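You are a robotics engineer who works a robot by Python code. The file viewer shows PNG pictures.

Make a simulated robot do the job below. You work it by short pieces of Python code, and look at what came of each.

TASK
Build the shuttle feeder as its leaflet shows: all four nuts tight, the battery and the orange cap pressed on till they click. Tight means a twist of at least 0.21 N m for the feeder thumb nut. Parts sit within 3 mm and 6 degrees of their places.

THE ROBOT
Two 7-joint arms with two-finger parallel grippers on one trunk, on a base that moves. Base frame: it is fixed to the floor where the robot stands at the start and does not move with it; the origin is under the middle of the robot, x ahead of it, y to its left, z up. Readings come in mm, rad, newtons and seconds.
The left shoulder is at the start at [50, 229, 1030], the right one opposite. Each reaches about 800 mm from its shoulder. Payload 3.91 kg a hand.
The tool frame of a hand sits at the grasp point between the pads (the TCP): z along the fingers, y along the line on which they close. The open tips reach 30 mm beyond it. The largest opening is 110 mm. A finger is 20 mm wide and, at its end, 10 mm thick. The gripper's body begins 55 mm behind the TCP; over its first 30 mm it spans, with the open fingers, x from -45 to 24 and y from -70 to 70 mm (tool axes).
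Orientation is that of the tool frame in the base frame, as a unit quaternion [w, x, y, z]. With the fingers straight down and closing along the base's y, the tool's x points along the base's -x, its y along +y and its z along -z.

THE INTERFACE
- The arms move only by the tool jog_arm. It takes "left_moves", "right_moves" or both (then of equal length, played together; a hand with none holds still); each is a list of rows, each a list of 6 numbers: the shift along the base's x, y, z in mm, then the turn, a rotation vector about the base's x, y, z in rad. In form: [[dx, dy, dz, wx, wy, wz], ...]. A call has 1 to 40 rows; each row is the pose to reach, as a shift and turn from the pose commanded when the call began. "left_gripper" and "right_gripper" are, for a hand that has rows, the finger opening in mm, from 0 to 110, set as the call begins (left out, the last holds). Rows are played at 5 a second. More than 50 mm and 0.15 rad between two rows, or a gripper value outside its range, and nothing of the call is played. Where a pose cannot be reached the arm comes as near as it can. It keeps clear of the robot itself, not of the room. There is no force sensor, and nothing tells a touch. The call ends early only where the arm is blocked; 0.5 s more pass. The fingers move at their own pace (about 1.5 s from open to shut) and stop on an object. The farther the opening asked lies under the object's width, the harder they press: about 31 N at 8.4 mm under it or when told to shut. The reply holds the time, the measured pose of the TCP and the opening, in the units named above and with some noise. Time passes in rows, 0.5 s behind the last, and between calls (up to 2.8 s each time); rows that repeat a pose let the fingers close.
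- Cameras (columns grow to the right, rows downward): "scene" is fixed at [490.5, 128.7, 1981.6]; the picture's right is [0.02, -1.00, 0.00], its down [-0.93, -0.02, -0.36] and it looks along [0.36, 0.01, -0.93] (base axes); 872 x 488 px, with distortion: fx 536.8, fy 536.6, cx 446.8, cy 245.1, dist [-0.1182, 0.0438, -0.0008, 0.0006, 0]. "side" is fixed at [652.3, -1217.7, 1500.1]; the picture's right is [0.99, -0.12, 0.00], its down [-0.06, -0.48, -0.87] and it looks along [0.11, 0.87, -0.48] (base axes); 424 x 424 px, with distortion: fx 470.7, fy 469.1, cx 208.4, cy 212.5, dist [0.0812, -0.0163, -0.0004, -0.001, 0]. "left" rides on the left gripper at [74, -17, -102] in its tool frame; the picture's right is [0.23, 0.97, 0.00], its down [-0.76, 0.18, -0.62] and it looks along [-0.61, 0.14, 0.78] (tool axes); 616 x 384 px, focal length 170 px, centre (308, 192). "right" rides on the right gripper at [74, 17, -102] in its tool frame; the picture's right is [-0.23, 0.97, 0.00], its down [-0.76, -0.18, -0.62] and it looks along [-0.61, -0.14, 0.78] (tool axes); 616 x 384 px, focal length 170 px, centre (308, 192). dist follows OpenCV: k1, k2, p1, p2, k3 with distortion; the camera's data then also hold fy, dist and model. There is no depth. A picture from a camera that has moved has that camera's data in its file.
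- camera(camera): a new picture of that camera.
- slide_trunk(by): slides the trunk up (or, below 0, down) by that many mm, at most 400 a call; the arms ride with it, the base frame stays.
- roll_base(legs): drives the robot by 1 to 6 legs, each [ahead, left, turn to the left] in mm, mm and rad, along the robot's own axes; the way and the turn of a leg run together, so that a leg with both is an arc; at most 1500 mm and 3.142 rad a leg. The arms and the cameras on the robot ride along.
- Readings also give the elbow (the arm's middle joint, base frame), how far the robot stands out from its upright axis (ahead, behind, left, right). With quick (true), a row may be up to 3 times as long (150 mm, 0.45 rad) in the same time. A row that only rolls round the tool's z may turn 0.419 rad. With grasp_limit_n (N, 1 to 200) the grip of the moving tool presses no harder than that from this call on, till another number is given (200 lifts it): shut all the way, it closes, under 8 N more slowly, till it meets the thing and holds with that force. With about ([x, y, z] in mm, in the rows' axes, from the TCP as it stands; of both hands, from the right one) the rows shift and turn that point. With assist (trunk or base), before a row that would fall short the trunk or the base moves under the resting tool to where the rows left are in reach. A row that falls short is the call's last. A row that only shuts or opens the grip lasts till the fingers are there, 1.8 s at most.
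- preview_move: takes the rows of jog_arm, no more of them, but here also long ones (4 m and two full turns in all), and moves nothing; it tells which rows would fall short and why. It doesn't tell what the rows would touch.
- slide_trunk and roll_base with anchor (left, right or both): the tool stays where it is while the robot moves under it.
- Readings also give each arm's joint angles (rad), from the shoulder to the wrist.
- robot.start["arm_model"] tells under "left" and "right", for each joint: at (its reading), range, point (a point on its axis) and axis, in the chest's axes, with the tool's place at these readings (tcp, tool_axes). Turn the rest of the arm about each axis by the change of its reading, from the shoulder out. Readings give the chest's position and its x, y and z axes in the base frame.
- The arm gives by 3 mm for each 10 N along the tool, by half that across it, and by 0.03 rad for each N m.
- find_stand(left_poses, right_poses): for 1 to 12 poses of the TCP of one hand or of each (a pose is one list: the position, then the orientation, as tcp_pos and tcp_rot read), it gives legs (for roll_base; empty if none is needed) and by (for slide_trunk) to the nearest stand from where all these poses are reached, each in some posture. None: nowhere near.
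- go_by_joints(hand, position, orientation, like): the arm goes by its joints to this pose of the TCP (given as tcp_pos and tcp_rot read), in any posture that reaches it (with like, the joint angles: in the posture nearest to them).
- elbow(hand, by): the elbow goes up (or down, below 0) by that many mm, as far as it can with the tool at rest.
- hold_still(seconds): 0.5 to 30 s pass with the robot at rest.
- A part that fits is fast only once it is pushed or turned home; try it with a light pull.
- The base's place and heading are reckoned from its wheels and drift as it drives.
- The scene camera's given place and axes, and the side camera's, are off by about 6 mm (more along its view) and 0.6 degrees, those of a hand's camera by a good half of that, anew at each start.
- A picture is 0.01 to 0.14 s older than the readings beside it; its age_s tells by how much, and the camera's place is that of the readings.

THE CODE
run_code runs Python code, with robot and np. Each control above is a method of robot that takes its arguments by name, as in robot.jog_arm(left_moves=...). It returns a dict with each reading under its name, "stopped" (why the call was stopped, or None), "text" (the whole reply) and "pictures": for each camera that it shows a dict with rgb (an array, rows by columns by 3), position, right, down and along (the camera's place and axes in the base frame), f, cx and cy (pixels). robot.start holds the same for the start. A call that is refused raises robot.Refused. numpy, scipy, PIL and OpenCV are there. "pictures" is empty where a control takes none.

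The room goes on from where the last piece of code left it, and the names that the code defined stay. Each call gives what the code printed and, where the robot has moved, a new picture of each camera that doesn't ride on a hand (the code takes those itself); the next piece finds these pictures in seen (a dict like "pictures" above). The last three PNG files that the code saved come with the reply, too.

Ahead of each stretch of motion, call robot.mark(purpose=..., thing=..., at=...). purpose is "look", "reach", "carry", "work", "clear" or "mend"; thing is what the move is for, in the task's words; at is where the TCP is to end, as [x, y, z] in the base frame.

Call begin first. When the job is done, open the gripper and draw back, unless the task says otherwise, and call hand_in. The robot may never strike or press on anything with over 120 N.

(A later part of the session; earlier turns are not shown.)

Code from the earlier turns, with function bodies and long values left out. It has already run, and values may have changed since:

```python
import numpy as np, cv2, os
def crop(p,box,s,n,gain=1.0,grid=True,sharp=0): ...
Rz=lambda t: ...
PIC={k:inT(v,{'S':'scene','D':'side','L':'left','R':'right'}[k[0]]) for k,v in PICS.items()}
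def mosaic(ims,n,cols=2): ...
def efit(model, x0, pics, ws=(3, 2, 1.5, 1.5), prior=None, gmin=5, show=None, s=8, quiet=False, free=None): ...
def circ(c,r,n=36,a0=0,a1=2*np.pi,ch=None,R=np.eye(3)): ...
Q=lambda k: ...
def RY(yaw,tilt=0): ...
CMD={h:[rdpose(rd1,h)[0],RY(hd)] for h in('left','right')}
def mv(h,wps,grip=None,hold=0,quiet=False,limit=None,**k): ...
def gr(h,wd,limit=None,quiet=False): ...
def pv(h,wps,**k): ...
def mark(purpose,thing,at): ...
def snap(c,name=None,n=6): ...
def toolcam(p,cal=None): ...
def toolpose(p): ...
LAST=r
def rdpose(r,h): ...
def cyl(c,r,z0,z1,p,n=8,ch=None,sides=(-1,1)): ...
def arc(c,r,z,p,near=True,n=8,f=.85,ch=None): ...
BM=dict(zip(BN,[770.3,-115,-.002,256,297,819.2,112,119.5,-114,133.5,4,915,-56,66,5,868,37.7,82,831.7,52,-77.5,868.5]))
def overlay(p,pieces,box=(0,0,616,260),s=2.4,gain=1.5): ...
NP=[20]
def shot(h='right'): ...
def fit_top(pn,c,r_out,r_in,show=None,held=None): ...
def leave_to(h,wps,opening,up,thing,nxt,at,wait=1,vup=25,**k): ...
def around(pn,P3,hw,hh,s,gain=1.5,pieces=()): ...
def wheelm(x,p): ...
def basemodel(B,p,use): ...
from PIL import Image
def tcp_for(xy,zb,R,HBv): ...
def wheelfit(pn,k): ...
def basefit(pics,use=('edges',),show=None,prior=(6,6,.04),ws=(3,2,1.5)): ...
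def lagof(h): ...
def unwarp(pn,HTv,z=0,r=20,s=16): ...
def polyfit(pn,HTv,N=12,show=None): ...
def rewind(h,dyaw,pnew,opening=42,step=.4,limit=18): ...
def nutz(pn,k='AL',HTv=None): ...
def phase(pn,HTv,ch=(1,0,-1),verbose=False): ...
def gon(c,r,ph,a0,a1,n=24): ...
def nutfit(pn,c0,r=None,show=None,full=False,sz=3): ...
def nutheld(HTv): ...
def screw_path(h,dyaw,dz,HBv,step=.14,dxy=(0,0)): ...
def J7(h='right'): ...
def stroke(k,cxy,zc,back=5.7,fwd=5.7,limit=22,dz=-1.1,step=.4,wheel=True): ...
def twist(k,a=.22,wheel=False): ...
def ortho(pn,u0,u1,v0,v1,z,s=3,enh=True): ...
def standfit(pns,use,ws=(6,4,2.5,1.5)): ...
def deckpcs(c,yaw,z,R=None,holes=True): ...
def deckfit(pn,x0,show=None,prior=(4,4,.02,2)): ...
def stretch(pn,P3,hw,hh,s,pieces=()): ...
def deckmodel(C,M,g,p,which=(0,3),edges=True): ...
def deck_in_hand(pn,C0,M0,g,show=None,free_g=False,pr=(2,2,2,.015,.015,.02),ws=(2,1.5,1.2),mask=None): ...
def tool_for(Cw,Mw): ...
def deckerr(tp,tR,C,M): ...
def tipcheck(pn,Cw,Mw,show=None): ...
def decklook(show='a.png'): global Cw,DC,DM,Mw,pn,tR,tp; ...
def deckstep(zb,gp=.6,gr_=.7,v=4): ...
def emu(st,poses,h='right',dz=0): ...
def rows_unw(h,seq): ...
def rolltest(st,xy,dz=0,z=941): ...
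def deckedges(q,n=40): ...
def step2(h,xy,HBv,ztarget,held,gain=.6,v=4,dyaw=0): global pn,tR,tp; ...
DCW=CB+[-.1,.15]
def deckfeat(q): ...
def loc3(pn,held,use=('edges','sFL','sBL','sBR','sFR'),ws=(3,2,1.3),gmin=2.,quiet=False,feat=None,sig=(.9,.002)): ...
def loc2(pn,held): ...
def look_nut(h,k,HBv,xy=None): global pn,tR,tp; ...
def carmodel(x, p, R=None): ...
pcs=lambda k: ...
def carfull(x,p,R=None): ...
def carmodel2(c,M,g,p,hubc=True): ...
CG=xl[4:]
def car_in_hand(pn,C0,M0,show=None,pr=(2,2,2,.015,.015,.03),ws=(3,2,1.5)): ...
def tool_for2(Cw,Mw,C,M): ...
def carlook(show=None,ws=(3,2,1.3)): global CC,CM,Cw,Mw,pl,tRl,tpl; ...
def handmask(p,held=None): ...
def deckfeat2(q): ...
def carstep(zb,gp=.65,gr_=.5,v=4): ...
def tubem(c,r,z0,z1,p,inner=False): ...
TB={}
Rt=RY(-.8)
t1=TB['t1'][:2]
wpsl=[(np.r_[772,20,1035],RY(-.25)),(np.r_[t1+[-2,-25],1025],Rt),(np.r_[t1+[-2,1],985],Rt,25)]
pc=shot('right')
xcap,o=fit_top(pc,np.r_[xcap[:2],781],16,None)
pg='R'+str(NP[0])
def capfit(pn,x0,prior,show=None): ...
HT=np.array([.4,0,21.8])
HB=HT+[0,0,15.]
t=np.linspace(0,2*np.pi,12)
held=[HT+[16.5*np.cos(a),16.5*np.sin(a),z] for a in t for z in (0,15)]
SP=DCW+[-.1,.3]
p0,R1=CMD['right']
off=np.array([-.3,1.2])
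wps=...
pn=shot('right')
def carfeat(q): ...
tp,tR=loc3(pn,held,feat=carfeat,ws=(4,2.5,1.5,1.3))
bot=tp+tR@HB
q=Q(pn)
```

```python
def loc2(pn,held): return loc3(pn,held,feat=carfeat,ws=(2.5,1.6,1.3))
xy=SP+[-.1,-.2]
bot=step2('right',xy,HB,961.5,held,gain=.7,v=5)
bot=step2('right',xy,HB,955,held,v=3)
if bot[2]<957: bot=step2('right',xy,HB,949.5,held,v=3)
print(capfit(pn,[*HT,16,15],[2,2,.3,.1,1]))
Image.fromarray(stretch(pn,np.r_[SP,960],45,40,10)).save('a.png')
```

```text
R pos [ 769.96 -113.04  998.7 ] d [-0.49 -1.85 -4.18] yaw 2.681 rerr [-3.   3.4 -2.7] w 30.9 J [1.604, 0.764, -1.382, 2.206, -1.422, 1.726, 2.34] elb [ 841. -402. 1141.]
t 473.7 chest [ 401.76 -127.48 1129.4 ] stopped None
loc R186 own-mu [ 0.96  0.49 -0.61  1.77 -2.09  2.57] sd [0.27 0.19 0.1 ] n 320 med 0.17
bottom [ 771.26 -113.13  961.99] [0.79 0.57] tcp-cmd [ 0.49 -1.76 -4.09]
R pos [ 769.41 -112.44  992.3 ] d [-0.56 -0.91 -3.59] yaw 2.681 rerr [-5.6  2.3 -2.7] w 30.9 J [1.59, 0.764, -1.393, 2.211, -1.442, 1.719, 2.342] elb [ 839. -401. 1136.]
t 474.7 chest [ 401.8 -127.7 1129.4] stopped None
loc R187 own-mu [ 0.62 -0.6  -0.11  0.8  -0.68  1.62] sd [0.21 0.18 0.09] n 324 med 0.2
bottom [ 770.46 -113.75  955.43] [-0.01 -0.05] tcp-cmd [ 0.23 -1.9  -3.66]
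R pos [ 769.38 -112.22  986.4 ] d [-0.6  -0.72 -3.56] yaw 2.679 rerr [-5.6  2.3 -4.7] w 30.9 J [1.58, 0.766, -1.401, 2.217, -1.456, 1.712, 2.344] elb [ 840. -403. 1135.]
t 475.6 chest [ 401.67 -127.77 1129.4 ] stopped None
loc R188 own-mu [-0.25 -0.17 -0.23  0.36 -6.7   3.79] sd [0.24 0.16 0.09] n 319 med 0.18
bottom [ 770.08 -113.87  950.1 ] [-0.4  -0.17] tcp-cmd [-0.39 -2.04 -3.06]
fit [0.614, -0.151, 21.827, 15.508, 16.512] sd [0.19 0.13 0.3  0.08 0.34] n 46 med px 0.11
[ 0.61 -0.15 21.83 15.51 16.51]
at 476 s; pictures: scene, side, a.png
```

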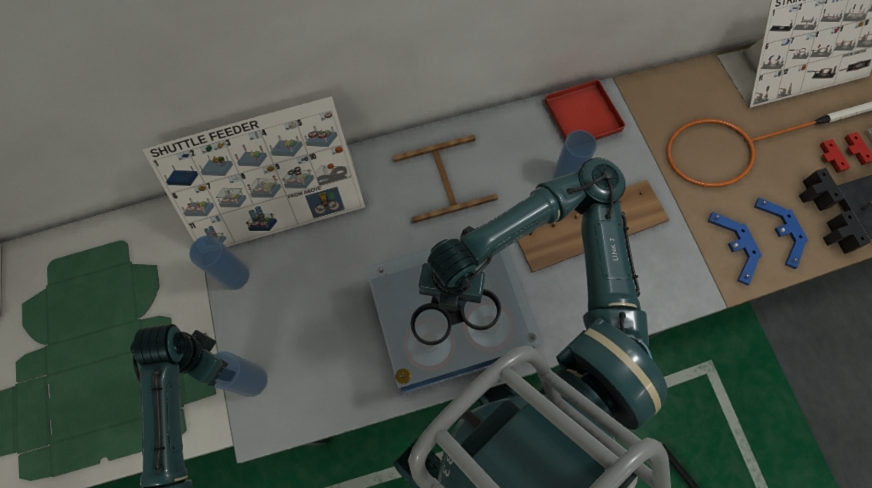

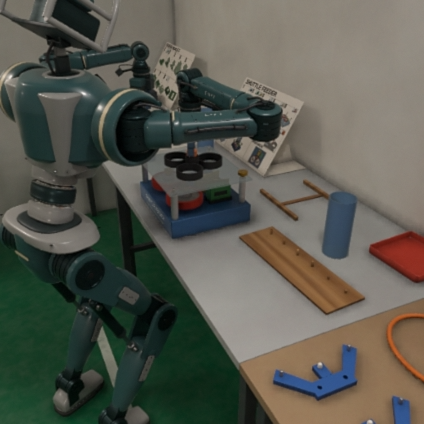

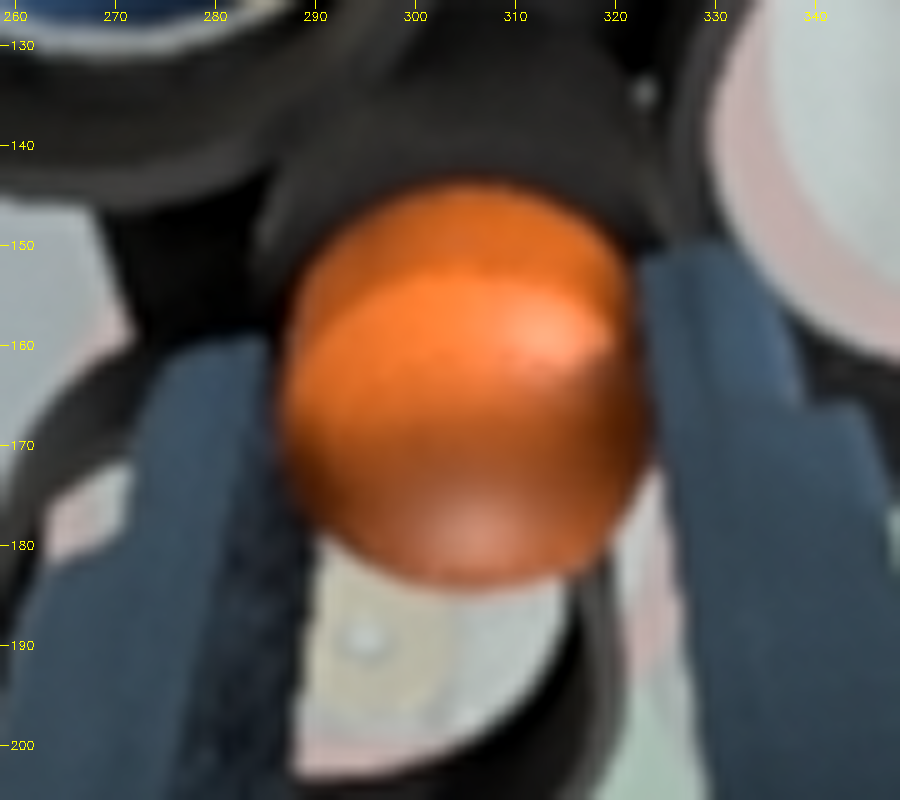

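```python
mark('work','orange cap',np.r_[SP,984.5])
p0=CMD['right'][0].copy(); PN0=p0.copy()
mv('right',[(p0+[0,0,-11],None,3)],hold=1)
pn=shot('right'); tp,tR=loc2(pn,held); bot=tp+tR@HB; print('bottom',bot,'tcp-cmd',tp-CMD['right'][0])
print(capfit(pn,[*HT,15.6,16],[2,2,.3,.1,1]))
mosaic([stretch(k,np.r_[SP,960],40,35,10) for k in ['R188',pn]],'a.png',2)
```

```text
R pos [ 768.32 -114.5   986.6 ] d [-1.65 -3.    7.64] yaw 2.679 rerr [-6.  -4.1 -4.7] w 30.9 J [1.576, 0.768, -1.401, 2.22, -1.466, 1.71, 2.344] elb [ 841. -404. 1132.]
t 476.9 chest [ 400.71 -129.14 1128.9 ] stopped None
loc R189 own-mu [-0.05 -0.02 -0.76  2.9  -5.42  2.59] sd [0.22 0.17 0.09] n 319 med 0.17
bottom [ 770.31 -114.32  948.87] tcp-cmd [-0.36 -2.56  6.71]
fit [0.569, -0.159, 21.853, 15.54, 16.492] sd [0.19 0.12 0.3  0.07 0.32] n 45 med px 0.11
[ 0.57 -0.16 21.85 15.54 16.49]
at 477 s; pictures: scene, side, a.png
```

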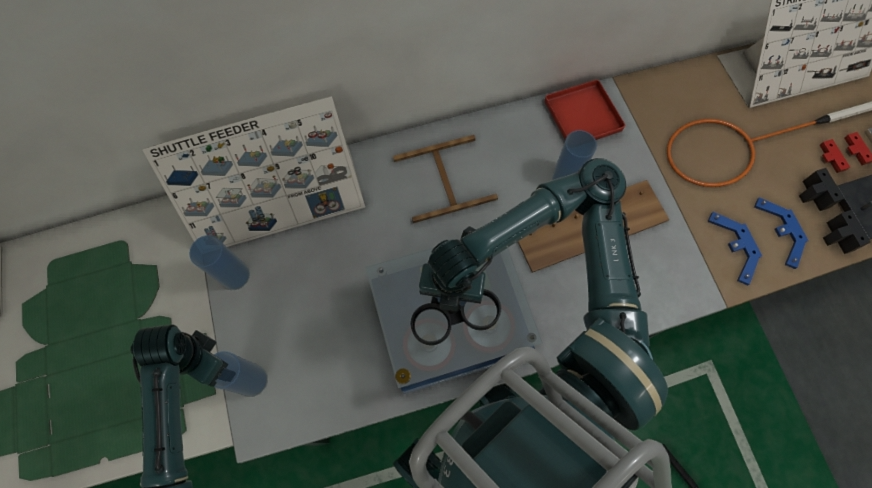

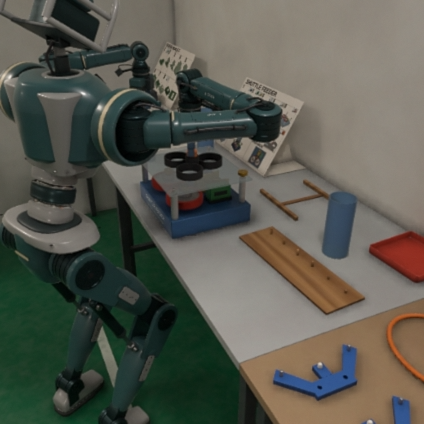

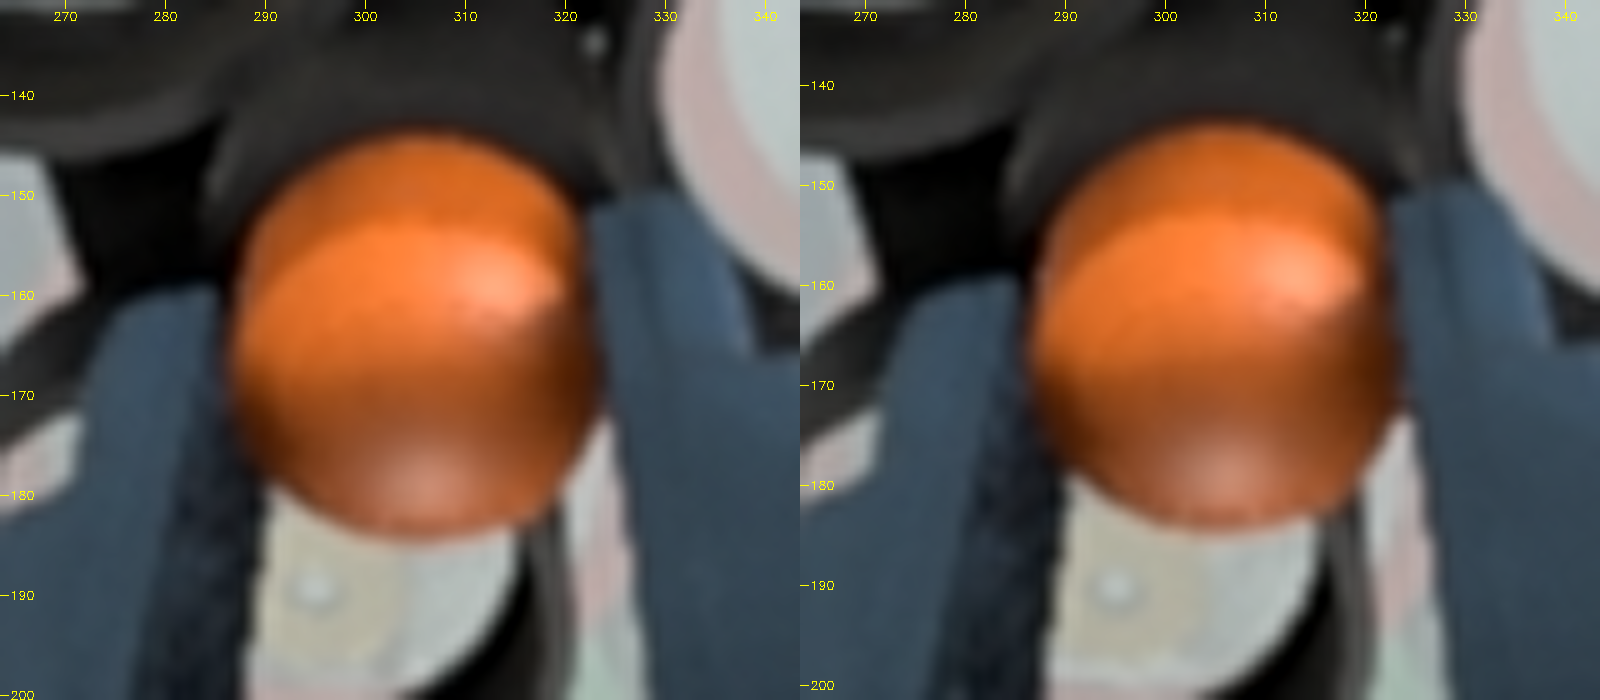

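```python
mv('right',[(PN0+[0,0,3.],None,5)],hold=1)
pn=shot('right'); tp,tR=loc2(pn,held); bot=tp+tR@HB; print('bottom',bot,'tcp-cmd',tp-CMD['right'][0])
print(capfit(pn,[*HT,15.6,16],[2,2,.3,.1,1]))
mosaic([stretch(k,np.r_[SP,960],40,35,10) for k in ['R189',pn]],'a.png',2)
```

```text
R pos [ 768.42 -114.53  986.6 ] d [-1.56 -3.04 -6.36] yaw 2.679 rerr [-3.4 -3.  -4.7] w 30.9 J [1.578, 0.768, -1.4, 2.222, -1.461, 1.712, 2.346] elb [ 838. -404. 1131.]
t 478.0 chest [ 401.87 -128.78 1128.2 ] stopped None
loc R190 own-mu [ 0.62  0.54 -1.12  1.19 -2.57  2.58] sd [0.22 0.17 0.09] n 320 med 0.15
bottom [ 770.36 -114.29  948.95] tcp-cmd [-0.12 -2.55 -7.21]
fit [0.518, -0.135, 21.859, 15.523, 16.678] sd [0.19 0.13 0.3  0.07 0.31] n 46 med px 0.11
[ 0.52 -0.14 21.86 15.52 16.68]
at 478 s; pictures: scene, side, a.png
```

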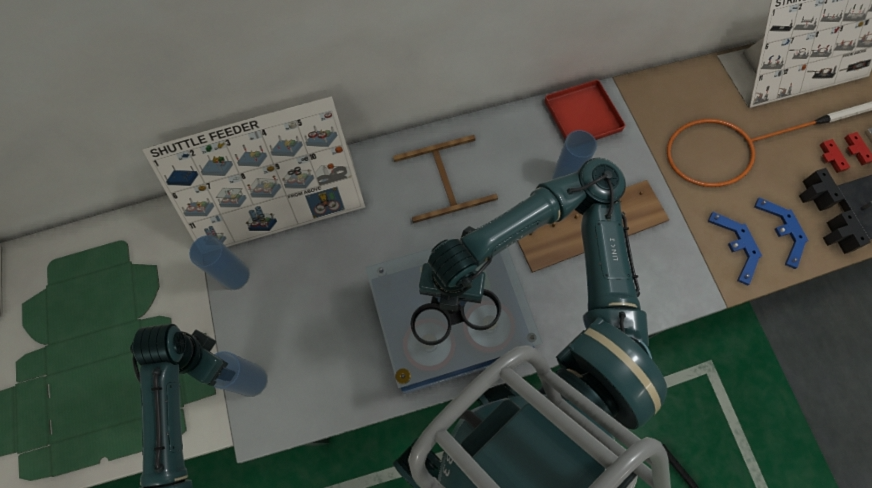

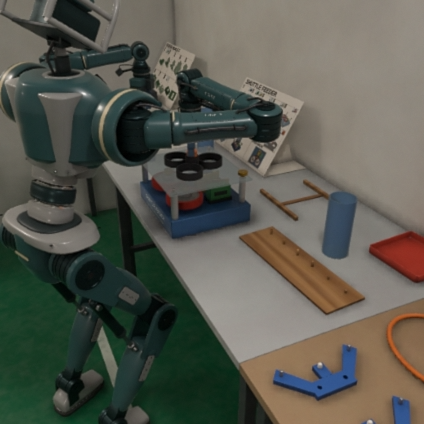

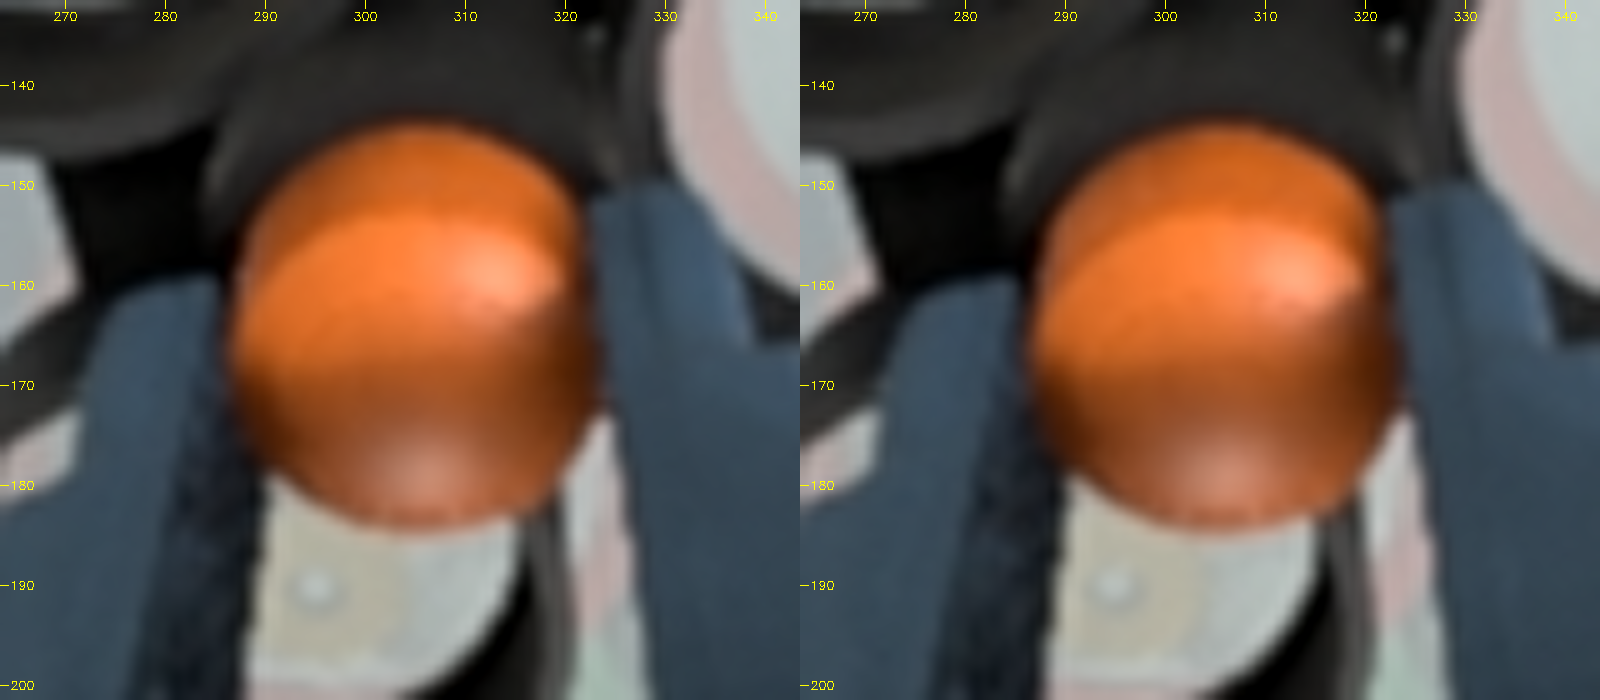

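```python
mv('right',[(PN0+[0,0,5.],None,5)],hold=1)
pn=shot('right'); tp,tR=loc2(pn,held); bot=tp+tR@HB; print('bottom',bot,'tcp-cmd',tp-CMD['right'][0])
print(capfit(pn,[*HT,15.6,16],[2,2,.3,.1,1]))
t3=TB['t3'][:2]; R3=RY(-3.3)
wps3=[(np.r_[860,-240,1040],RY(-3.5)),(np.r_[t3+[-18,28],1030],R3),(np.r_[t3+[0,1],988],R3,25)]
pv('right',[(CMD['right'][0]+[0,0,35],None)]+wps3+[(np.r_[t3,905],R3),(np.r_[t3+[-20,20],1040],R3),(np.r_[800,-260,1100],RY(-3.7)),(np.r_[741,-166,1100],RY(-3.9)),(np.r_[741,-166,1055],RY(-3.9)),(np.r_[741,-166,1125],RY(-3.9))])
```

```text
R pos [ 769.14 -113.61  990.7 ] d [-0.84 -2.11 -4.26] yaw 2.681 rerr [-3.   3.4 -2.7] w 30.9 J [1.583, 0.766, -1.393, 2.213, -1.447, 1.719, 2.342] elb [ 842. -404. 1136.]
t 478.5 chest [ 402.09 -128.43 1128.2 ] stopped None
loc R191 own-mu [ 1.12 -0.04 -0.45  0.66 -1.93  2.2 ] sd [0.23 0.17 0.09] n 321 med 0.18
bottom [ 770.41 -113.78  953.34] tcp-cmd [ 0.14 -1.99 -4.82]
fit [0.526, -0.183, 21.861, 15.512, 16.845] sd [0.2  0.13 0.31 0.08 0.35] n 46 med px 0.11
[ 0.53 -0.18 21.86 15.51 16.84]
every row is in reach
at 479 s; pictures: scene, side
```

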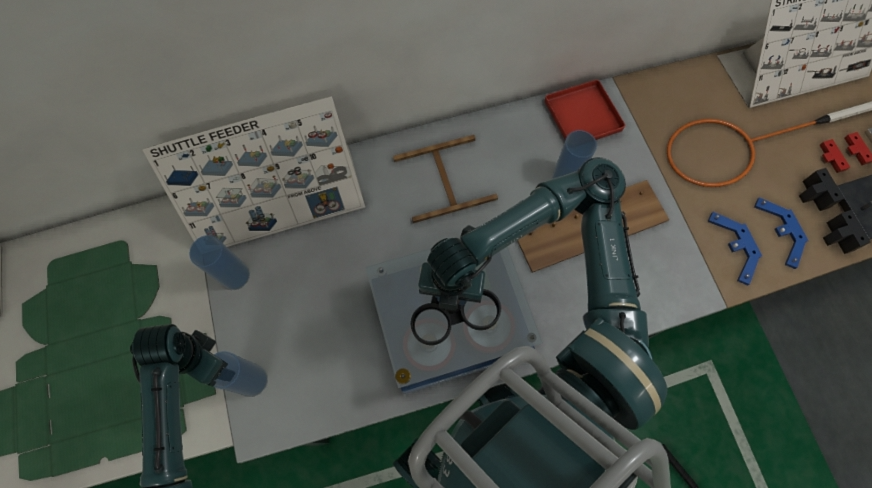

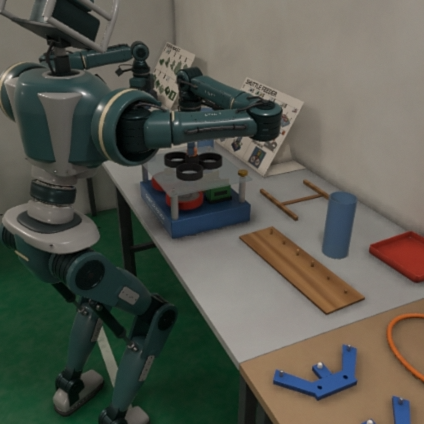

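```python
mark('mend','orange cap',np.r_[SP,985.5])
mv('right',[(PN0+[0,0,14.],None,5)])
pn=shot('right'); tp,tR=loc2(pn,held); bot=tp+tR@HB; print('bottom',bot,bot[:2]-xy,'tcp-cmd',tp-CMD['right'][0])
bot=step2('right',xy,HB,954,held,gain=.4,v=4)
if bot[2]<956:
    mark('work','orange cap',np.r_[SP,985.5])
    PN0=CMD['right'][0]+[0,0,950.1-bot[2]]
    mv('right',[(PN0+[0,0,-12.5],None,3.2)],hold=1)
    pn=shot('right'); tp,tR=loc2(pn,held); bot=tp+tR@HB; print('bottom',bot,'tcp-cmd',tp-CMD['right'][0])
    print(capfit(pn,[*HT,15.6,16],[2,2,.3,.1,1]))
```

```text
R pos [ 769.14 -113.61 1000.7 ] d [-0.84 -2.11 -3.26] yaw 2.681 rerr [-1.1  2.6 -2.7] w 30.9 J [1.602, 0.764, -1.375, 2.208, -1.419, 1.733, 2.344] elb [ 839. -402. 1140.]
t 479.4 chest [ 402.34 -128.3  1128.1 ] stopped None
loc R192 own-mu [ 0.47  0.1  -0.74  0.79 -2.42  0.4 ] sd [0.24 0.18 0.09] n 322 med 0.14
bottom [ 770.51 -113.85  963.11] [ 0.04 -0.14] tcp-cmd [ 0.21 -2.15 -4.05]
R pos [ 769.15 -111.62  992.2 ] d [-0.81 -0.18 -2.65] yaw 2.681 rerr [-5.6  2.3 -2.7] w 30.9 J [1.585, 0.764, -1.389, 2.211, -1.443, 1.723, 2.342] elb [ 838. -395. 1133.]
t 480.7 chest [ 402.12 -128.65 1128.1 ] stopped None
loc R193 own-mu [ 0.96 -0.73  0.01  0.78 -0.35  1.86] sd [0.21 0.18 0.09] n 319 med 0.17
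bottom [ 770.67 -113.73  955.23] [ 0.19 -0.02] tcp-cmd [ 0.48 -1.96 -2.81]
R pos [ 766.66 -112.49  983.  ] d [-3.3  -1.05  5.79] yaw 2.677 rerr [-4.9 -6.7 -6.7] w 31.5 J [1.566, 0.764, -1.401, 2.218, -1.475, 1.712, 2.347] elb [ 840. -405. 1132.]
t 482.3 chest [ 400.43 -129.68 1127.8 ] stopped None
loc R194 own-mu [ 1.45 -0.78  1.16  1.18 -1.95  2.17] sd [0.21 0.16 0.09] n 310 med 0.13
bottom [ 770.23 -114.12  946.91] tcp-cmd [-0.38 -2.35  6.49]
fit [-0.24, -0.458, 21.724, 15.819, 16.408] sd [0.21 0.13 0.32 0.08 0.34] n 46 med px 0.14
[-0.24 -0.46 21.72 15.82 16.41]
at 482 s; pictures: scene, side
```

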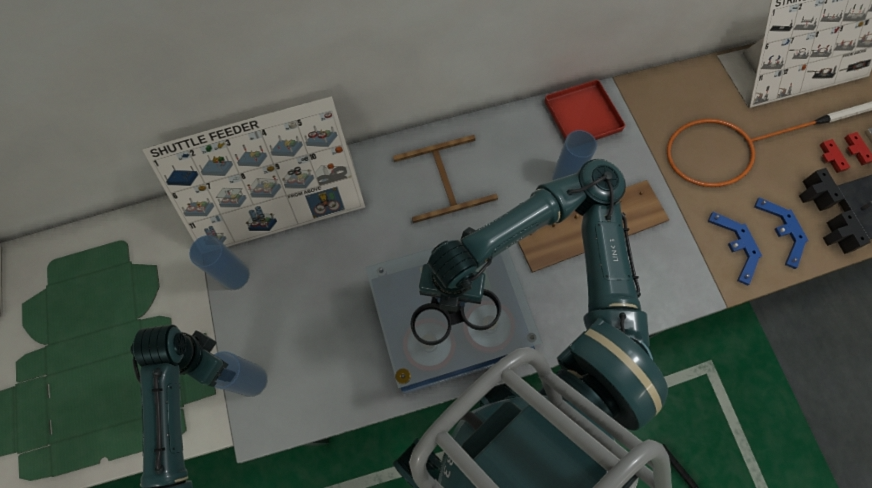

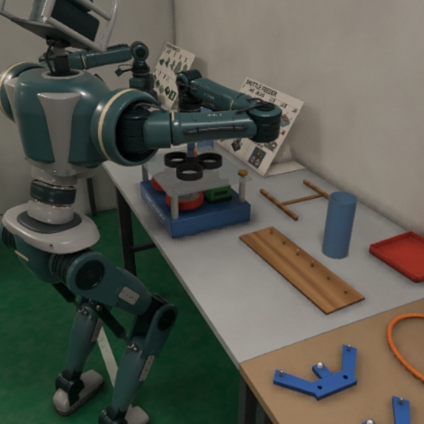

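```python
def capworld(pn):
    q=Q(pn); q.pop('mask',None)
    x=efit(lambda x,p:[circ(np.r_[770.3,-114.15,x[0]]+[x[1]*.444,x[1]*.896,0],15.55,18,-.46-.95,-.46+.95),circ(np.r_[770.3,-114.15,x[0]]+[x[1]*.444,x[1]*.896,0],15.55,18,-.46+np.pi-.95,-.46+np.pi+.95),circ(np.r_[770.3,-114.15,x[2]]+[x[1]*.444,x[1]*.896,0],15.55,14,-.46-.8,-.46+.8)],[964,0,947.5],[q],ws=(3,2,1.5),prior=[4,2,4],gmin=3,quiet=True); return x
for k in ['R187','R188','R189','R190','R191','R193','R194']: print(k,capworld(k),capfit(k,[*HT,15.52,16.5],[2,2,3,.001,1])[:3])
snap('side','dG',24)
mosaic([stretch(k,np.r_[SP,955],36,32,11) for k in ['R189','R194']]+[around('dG',np.r_[SP,950],25,22,15,2.)],'a.png',2)
```

```text
fit [0.184, -0.264, 22.424, 15.52, 17.218] sd [0.31 0.16 0.53 0.   0.36] n 45 med px 0.12
R187 [970.19   0.68 953.22] [ 0.18 -0.26 22.42]
fit [0.464, -0.196, 22.071, 15.52, 16.631] sd [0.3  0.15 0.5  0.   0.35] n 46 med px 0.11
R188 [965.35   0.25 948.98] [ 0.46 -0.2  22.07]
fit [0.536, -0.168, 21.897, 15.52, 16.59] sd [0.3  0.14 0.5  0.   0.35] n 45 med px 0.08
R189 [963.59   0.03 946.82] [ 0.54 -0.17 21.9 ]
fit [0.431, -0.166, 22.01, 15.52, 16.764] sd [0.29 0.14 0.49 0.   0.33] n 46 med px 0.1
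R190 [963.59   0.1  946.72] [ 0.43 -0.17 22.01]
fit [0.344, -0.243, 22.17, 15.52, 16.981] sd [0.33 0.15 0.54 0.   0.38] n 46 med px 0.1
R191 [968.16   0.63 951.33] [ 0.34 -0.24 22.17]
fit [0.193, -0.24, 22.361, 15.52, 17.193] sd [0.32 0.15 0.54 0.   0.37] n 45 med px 0.13
R193 [969.72   0.83 952.64] [ 0.19 -0.24 22.36]
fit [1.159, -0.092, 19.363, 15.52, 16.153] sd [0.3  0.15 0.5  0.   0.36] n 46 med px 0.14
R194 [963.42   0.26 946.73] [ 1.16 -0.09 19.36]
at 482 s; pictures: a.png
```

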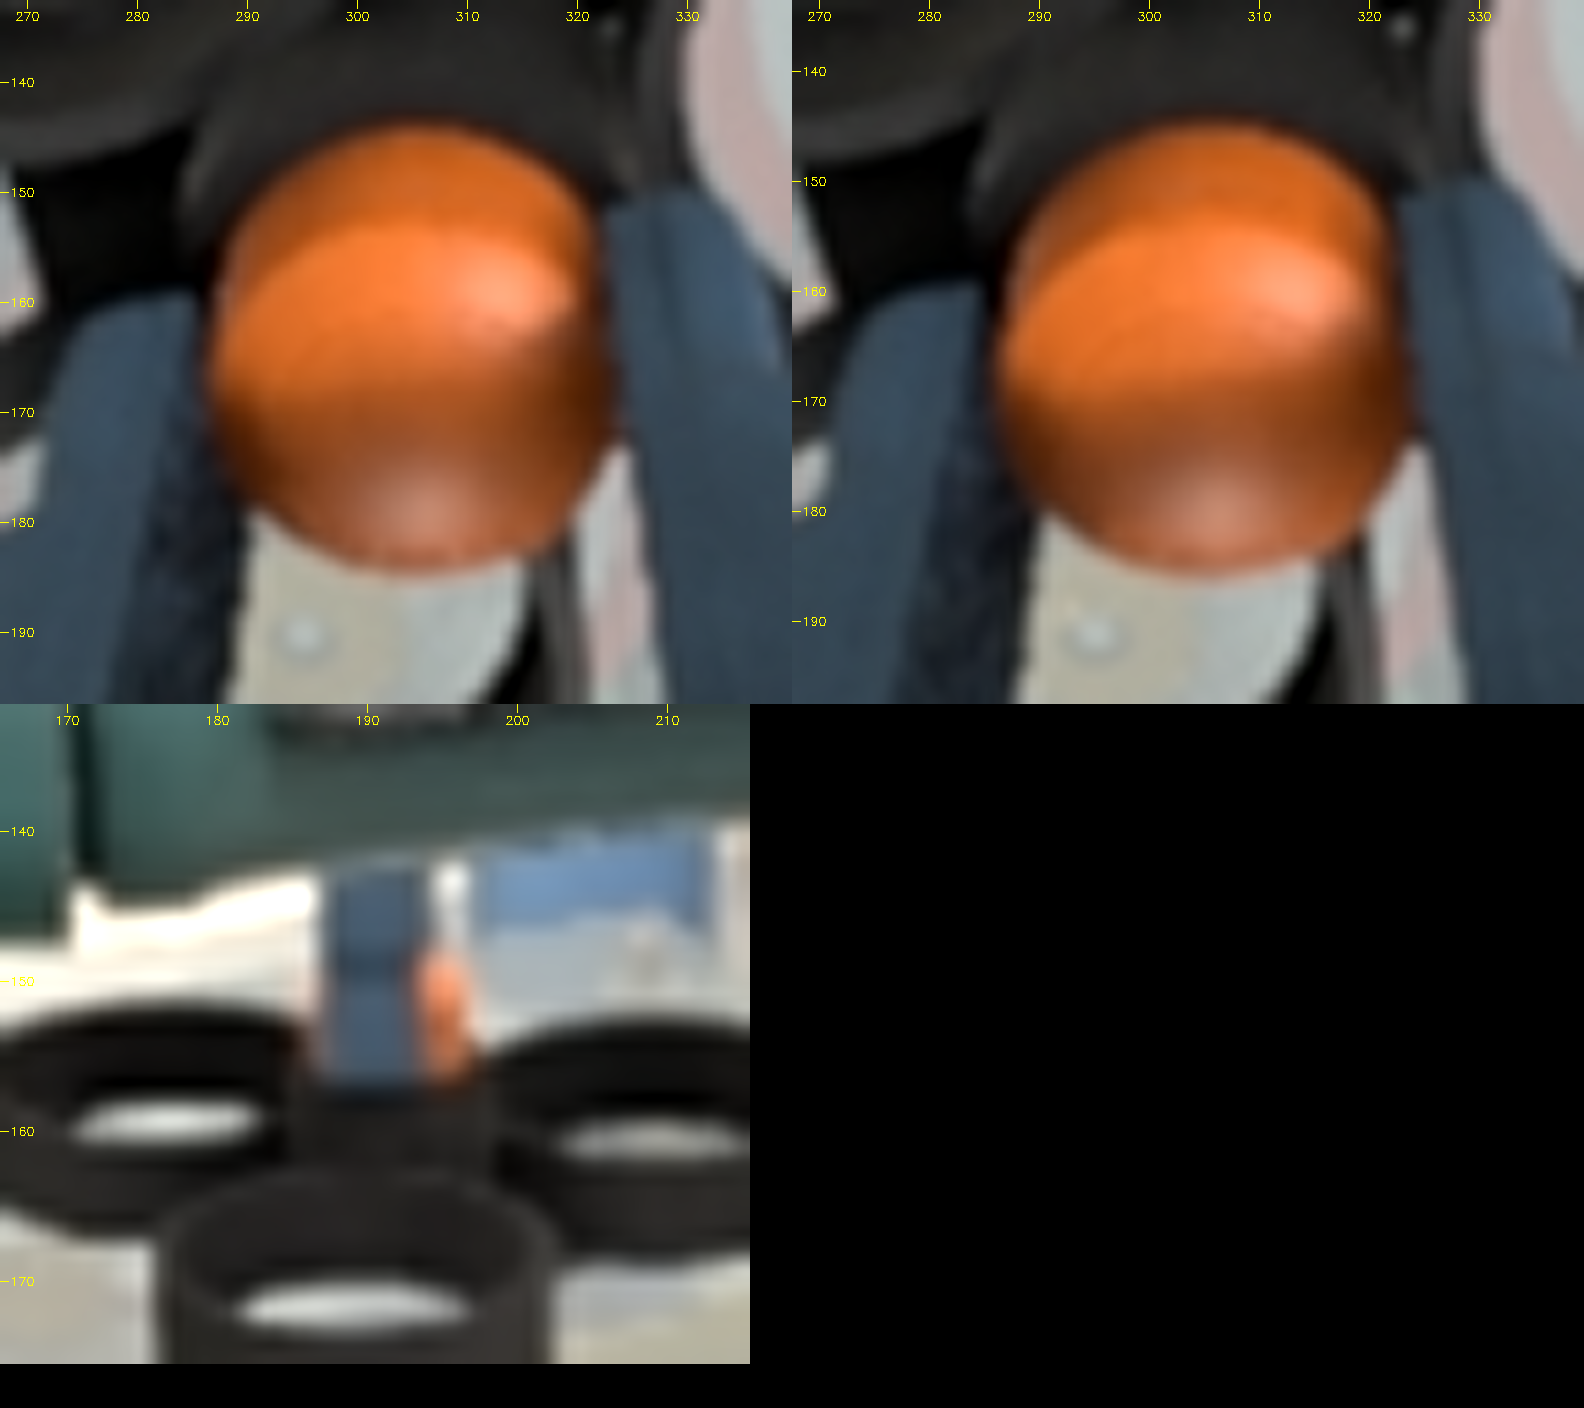

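```python
p0=CMD['right'][0]; zt=tp[2]+6.6
mv('right',[(np.r_[p0[:2],zt-2.5],None,5),(np.r_[p0[:2],zt],None,1.5)],rnd=1,hold=1)
pn=shot('right'); tp,tR=loc2(pn,held); print('tcp',tp,'tcp-cmd',tp-CMD['right'][0],'cap',capworld(pn))
```

```text
R pos [ 768.88 -112.48  986.9 ] d [-1.08 -1.03 -3.4 ] yaw 2.681 rerr [-4.1  6.  -2.7] w 31.1 J [1.573, 0.766, -1.391, 2.217, -1.456, 1.717, 2.342] elb [ 836. -404. 1136.]
t 483.6 chest [ 402.24 -127.63 1128.8 ] stopped None
loc R195 own-mu [-0.13 -0.64 -0.29  1.12 -6.76  2.75] sd [0.24 0.17 0.09] n 326 med 0.19
tcp [ 769.67 -113.47  987.2 ] tcp-cmd [-0.29 -2.03 -3.11] cap [967.93   0.52 951.04]
at 484 s; pictures: scene, side
```

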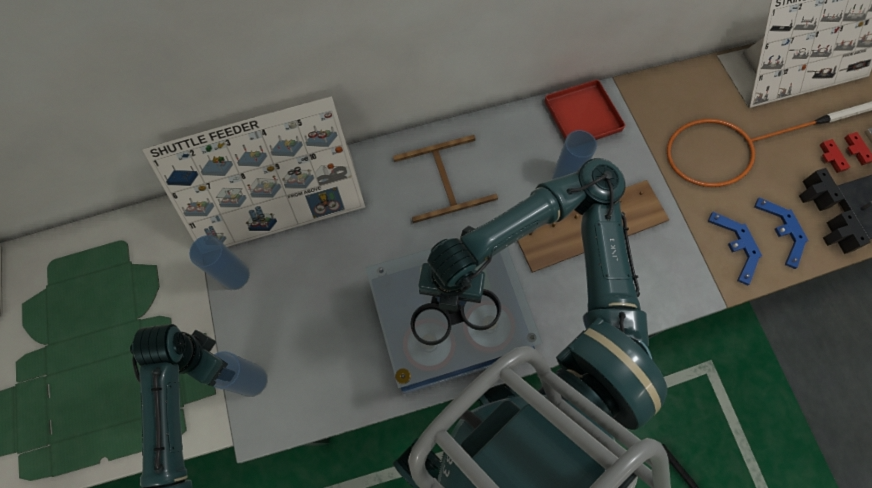

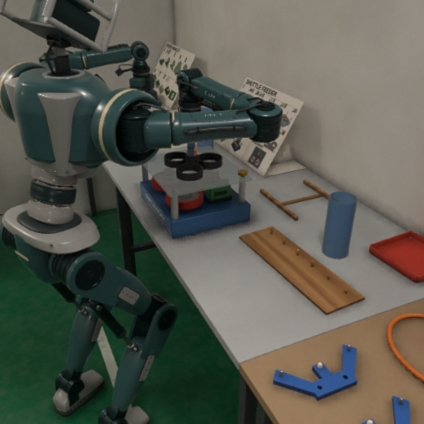

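```python
res={}
for k,c,f in [('R114',[867,-384.5],'a.png'),('R82',[867.5,-384.5],None),('R131',[866,-385],None),('L178',[866,-385],None),('R160',[866,-385],None)]:
    q=Q(k); q.pop('mask',None); ch=(.6,-.3,-.3)
    m=lambda x,p:[arc(x[:2],x[2],781.5,p,False,24,.95,ch),arc(x[:2],x[2],781.5-x[3],p,True,20,.95,ch),arc(x[:2],x[2],781.5,p,True,14,.7,None)]
    print(k,'angle',np.degrees(np.arctan2(np.linalg.norm(q['position'][:2]-c),q['position'][2]-775)).round(),end=' ')
    res[k]=efit(m,[*c,16,14.5],[q],ws=(4,2.5,1.5,1.2),prior=[5,5,1,3],gmin=2,show=f)
for k in ['R160','R161','R162','R163']:
    q=Q(k); q.pop('mask',None); print(k,end=' ')
    efit(lambda x,p:[arc(DCW+x[:2],x[5],x[2],p,False,14,.95),arc(DCW+x[:2],x[4],x[3],p,False,10,.9)]+cyl(DCW+x[:2],x[5],912,940,p,10)+[arc(DCW+x[:2],x[5],907.5,p,True,10,.8)],[0,0,948,958,4.8,11.75],[q],ws=(2.5,1.5,1.2),prior=[1,1,4,4,1,.5],show='b.png' if k=='R163' else None)
print([ (k,PIC[k]['kind']) for k in PIC if k[0]=='L'])
Image.fromarray(crop(PIC['L132'],(0,170,190,300),7,None,1.1)).save('c.png')
```

```text
R114 angle 29.0 fit [867.475, -386.018, 15.618, 14.267] sd [0.05 0.05 0.04 0.26] n 58 med px 0.06
R82 angle 38.0 fit [869.089, -384.878, 15.581, 14.469] sd [0.07 0.06 0.05 0.23] n 58 med px 0.06
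R131 angle 42.0 fit [867.556, -385.046, 15.736, 11.5] sd [0.12 0.12 0.08 0.39] n 58 med px 0.09
L178 angle 41.0 fit [867.366, -383.632, 15.533, 8.987] sd [0.2  0.16 0.13 0.96] n 52 med px 0.12
R160 angle 21.0 fit [868.177, -384.803, 15.839, 0.96] sd [0.08 0.08 0.06 0.5 ] n 58 med px 0.09
R160 fit [-0.179, 0.472, 946.884, 958.359, 3.907, 11.799] sd [0.06 0.15 0.22 0.23 0.19 0.06] n 52 med px 0.05
R161 fit [-0.101, 0.151, 946.836, 958.247, 3.88, 11.754] sd [0.07 0.16 0.22 0.22 0.23 0.06] n 50 med px 0.08
R162 fit [-0.178, 0.443, 947.215, 958.433, 3.935, 11.755] sd [0.06 0.16 0.22 0.19 0.2  0.05] n 51 med px 0.07
R163 fit [-0.118, 0.23, 947.11, 958.284, 3.84, 11.757] sd [0.06 0.15 0.18 0.19 0.2  0.05] n 50 med px 0.06
[('L0', 'left'), ('L1', 'left'), ('L2', 'left'), ('L3', 'left'), ('L4', 'left'), ('L5', 'left'), ('L6', 'left'), ('L7', 'left'), ('L8', 'left'), ('L9', 'left'), ('L10', 'left'), ('L20', 'left'), ('L33', 'left'), ('L40', 'left'), ('L132', 'left'), ('L175', 'left'), ('L176', 'left'), ('L177', 'left'), ('L178', 'left'), ('L179', 'left'), ('L180', 'left'), ('L181', 'left'), ('L182', 'left')]
at 484 s; pictures: a.png, b.png, c.png
```

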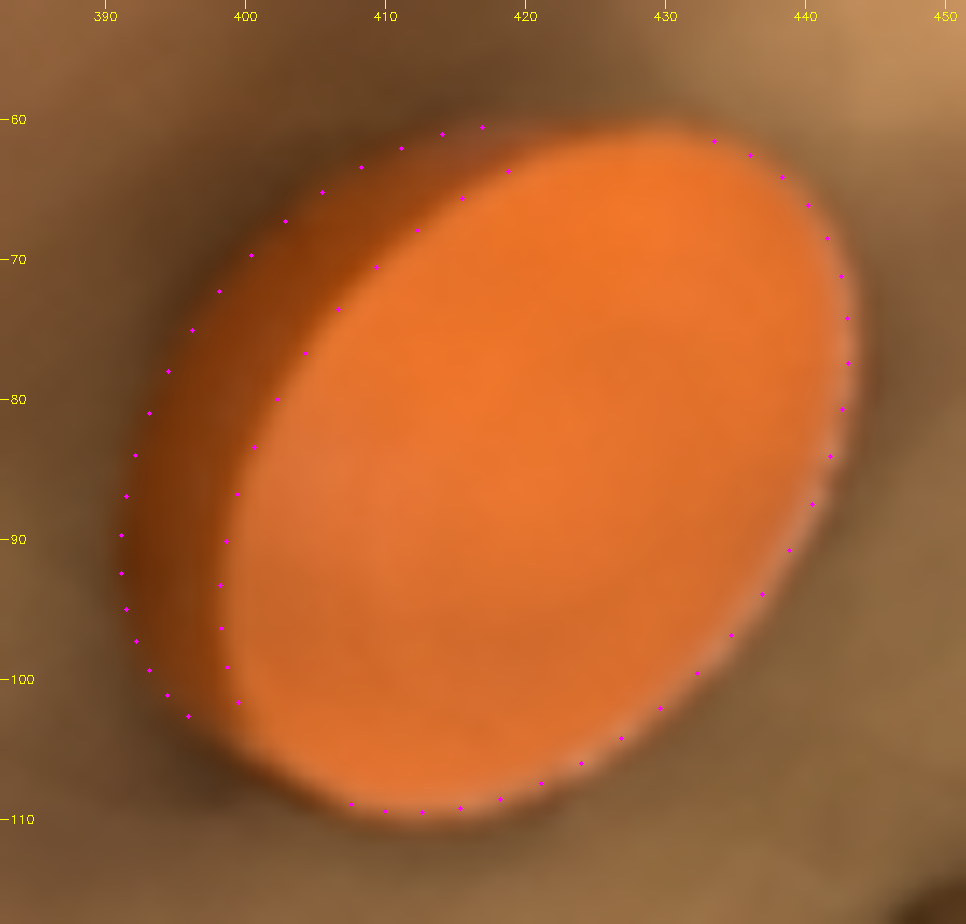

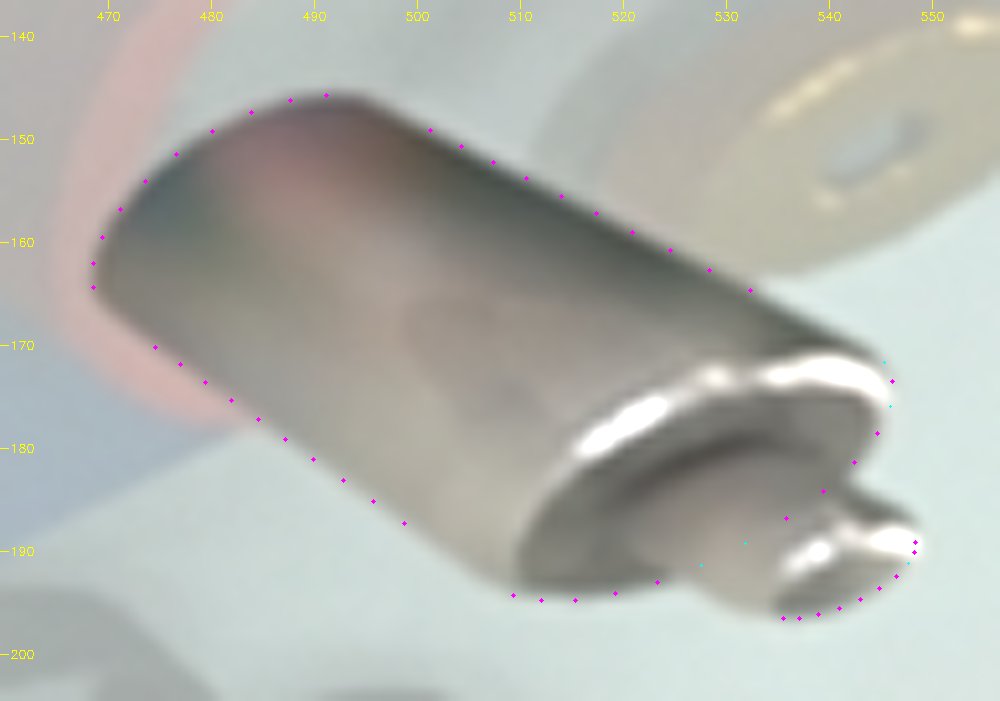

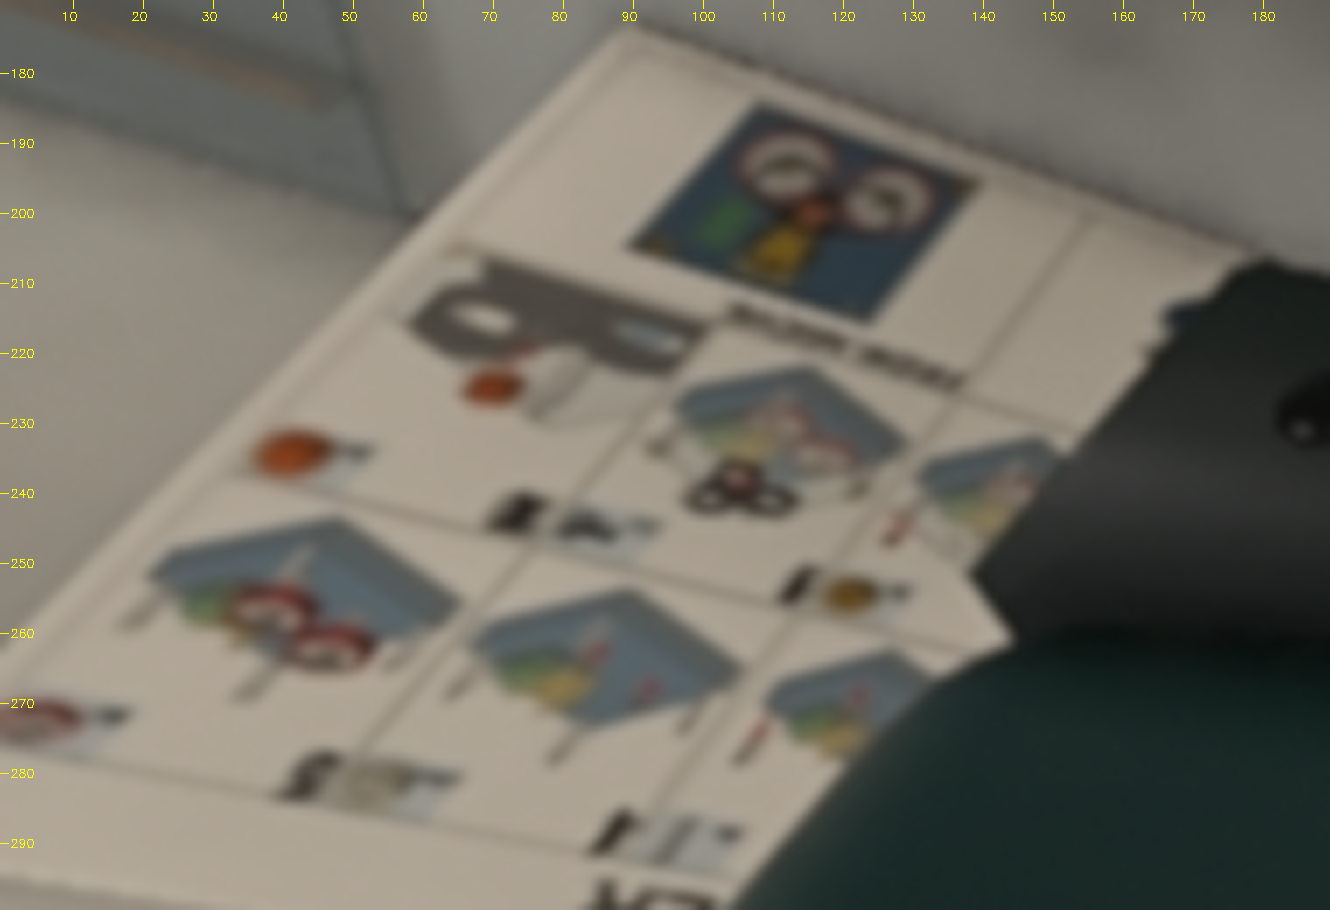

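```python
import inspect
h='right'; p0,R0_=CMD[h]; p0=p0.copy()
mark('mend','orange cap',[p0[0],p0[1],980.5])
mv(h,[(p0+[0,0,9],None,25)],hold=0,quiet=True)
mv(h,[(np.r_[p0[:2],989.],None,20),(np.r_[p0[:2],980.5],None,10)],hold=1)
pn=shot(h); tp,tR=loc2(pn,held); print('tcp',tp,'tcp-cmd',tp-CMD[h][0],'cap',capworld(pn))
Image.fromarray(stretch(pn,[770.4,-113.7,958],60,45,8)).save('a.png')
```

```text
R pos [ 767.89 -112.26  983.  ] d [-2.07 -0.82  2.5 ] yaw 2.681 rerr [-4.5 -0.3 -2.7] w 31.1 J [1.56, 0.766, -1.396, 2.218, -1.475, 1.714, 2.344] elb [ 841. -406. 1130.]
t 484.9 chest [ 400.69 -127.24 1127.5 ] stopped None
loc R196 own-mu [ 1.75 -0.71 -0.18  0.74 -0.62  2.02] sd [0.2  0.16 0.09] n 314 med 0.17
tcp [ 769.8  -113.76  983.25] tcp-cmd [-0.15 -2.31  2.75] cap [963.43   0.32 946.7 ]
at 485 s; pictures: scene, side, a.png
```

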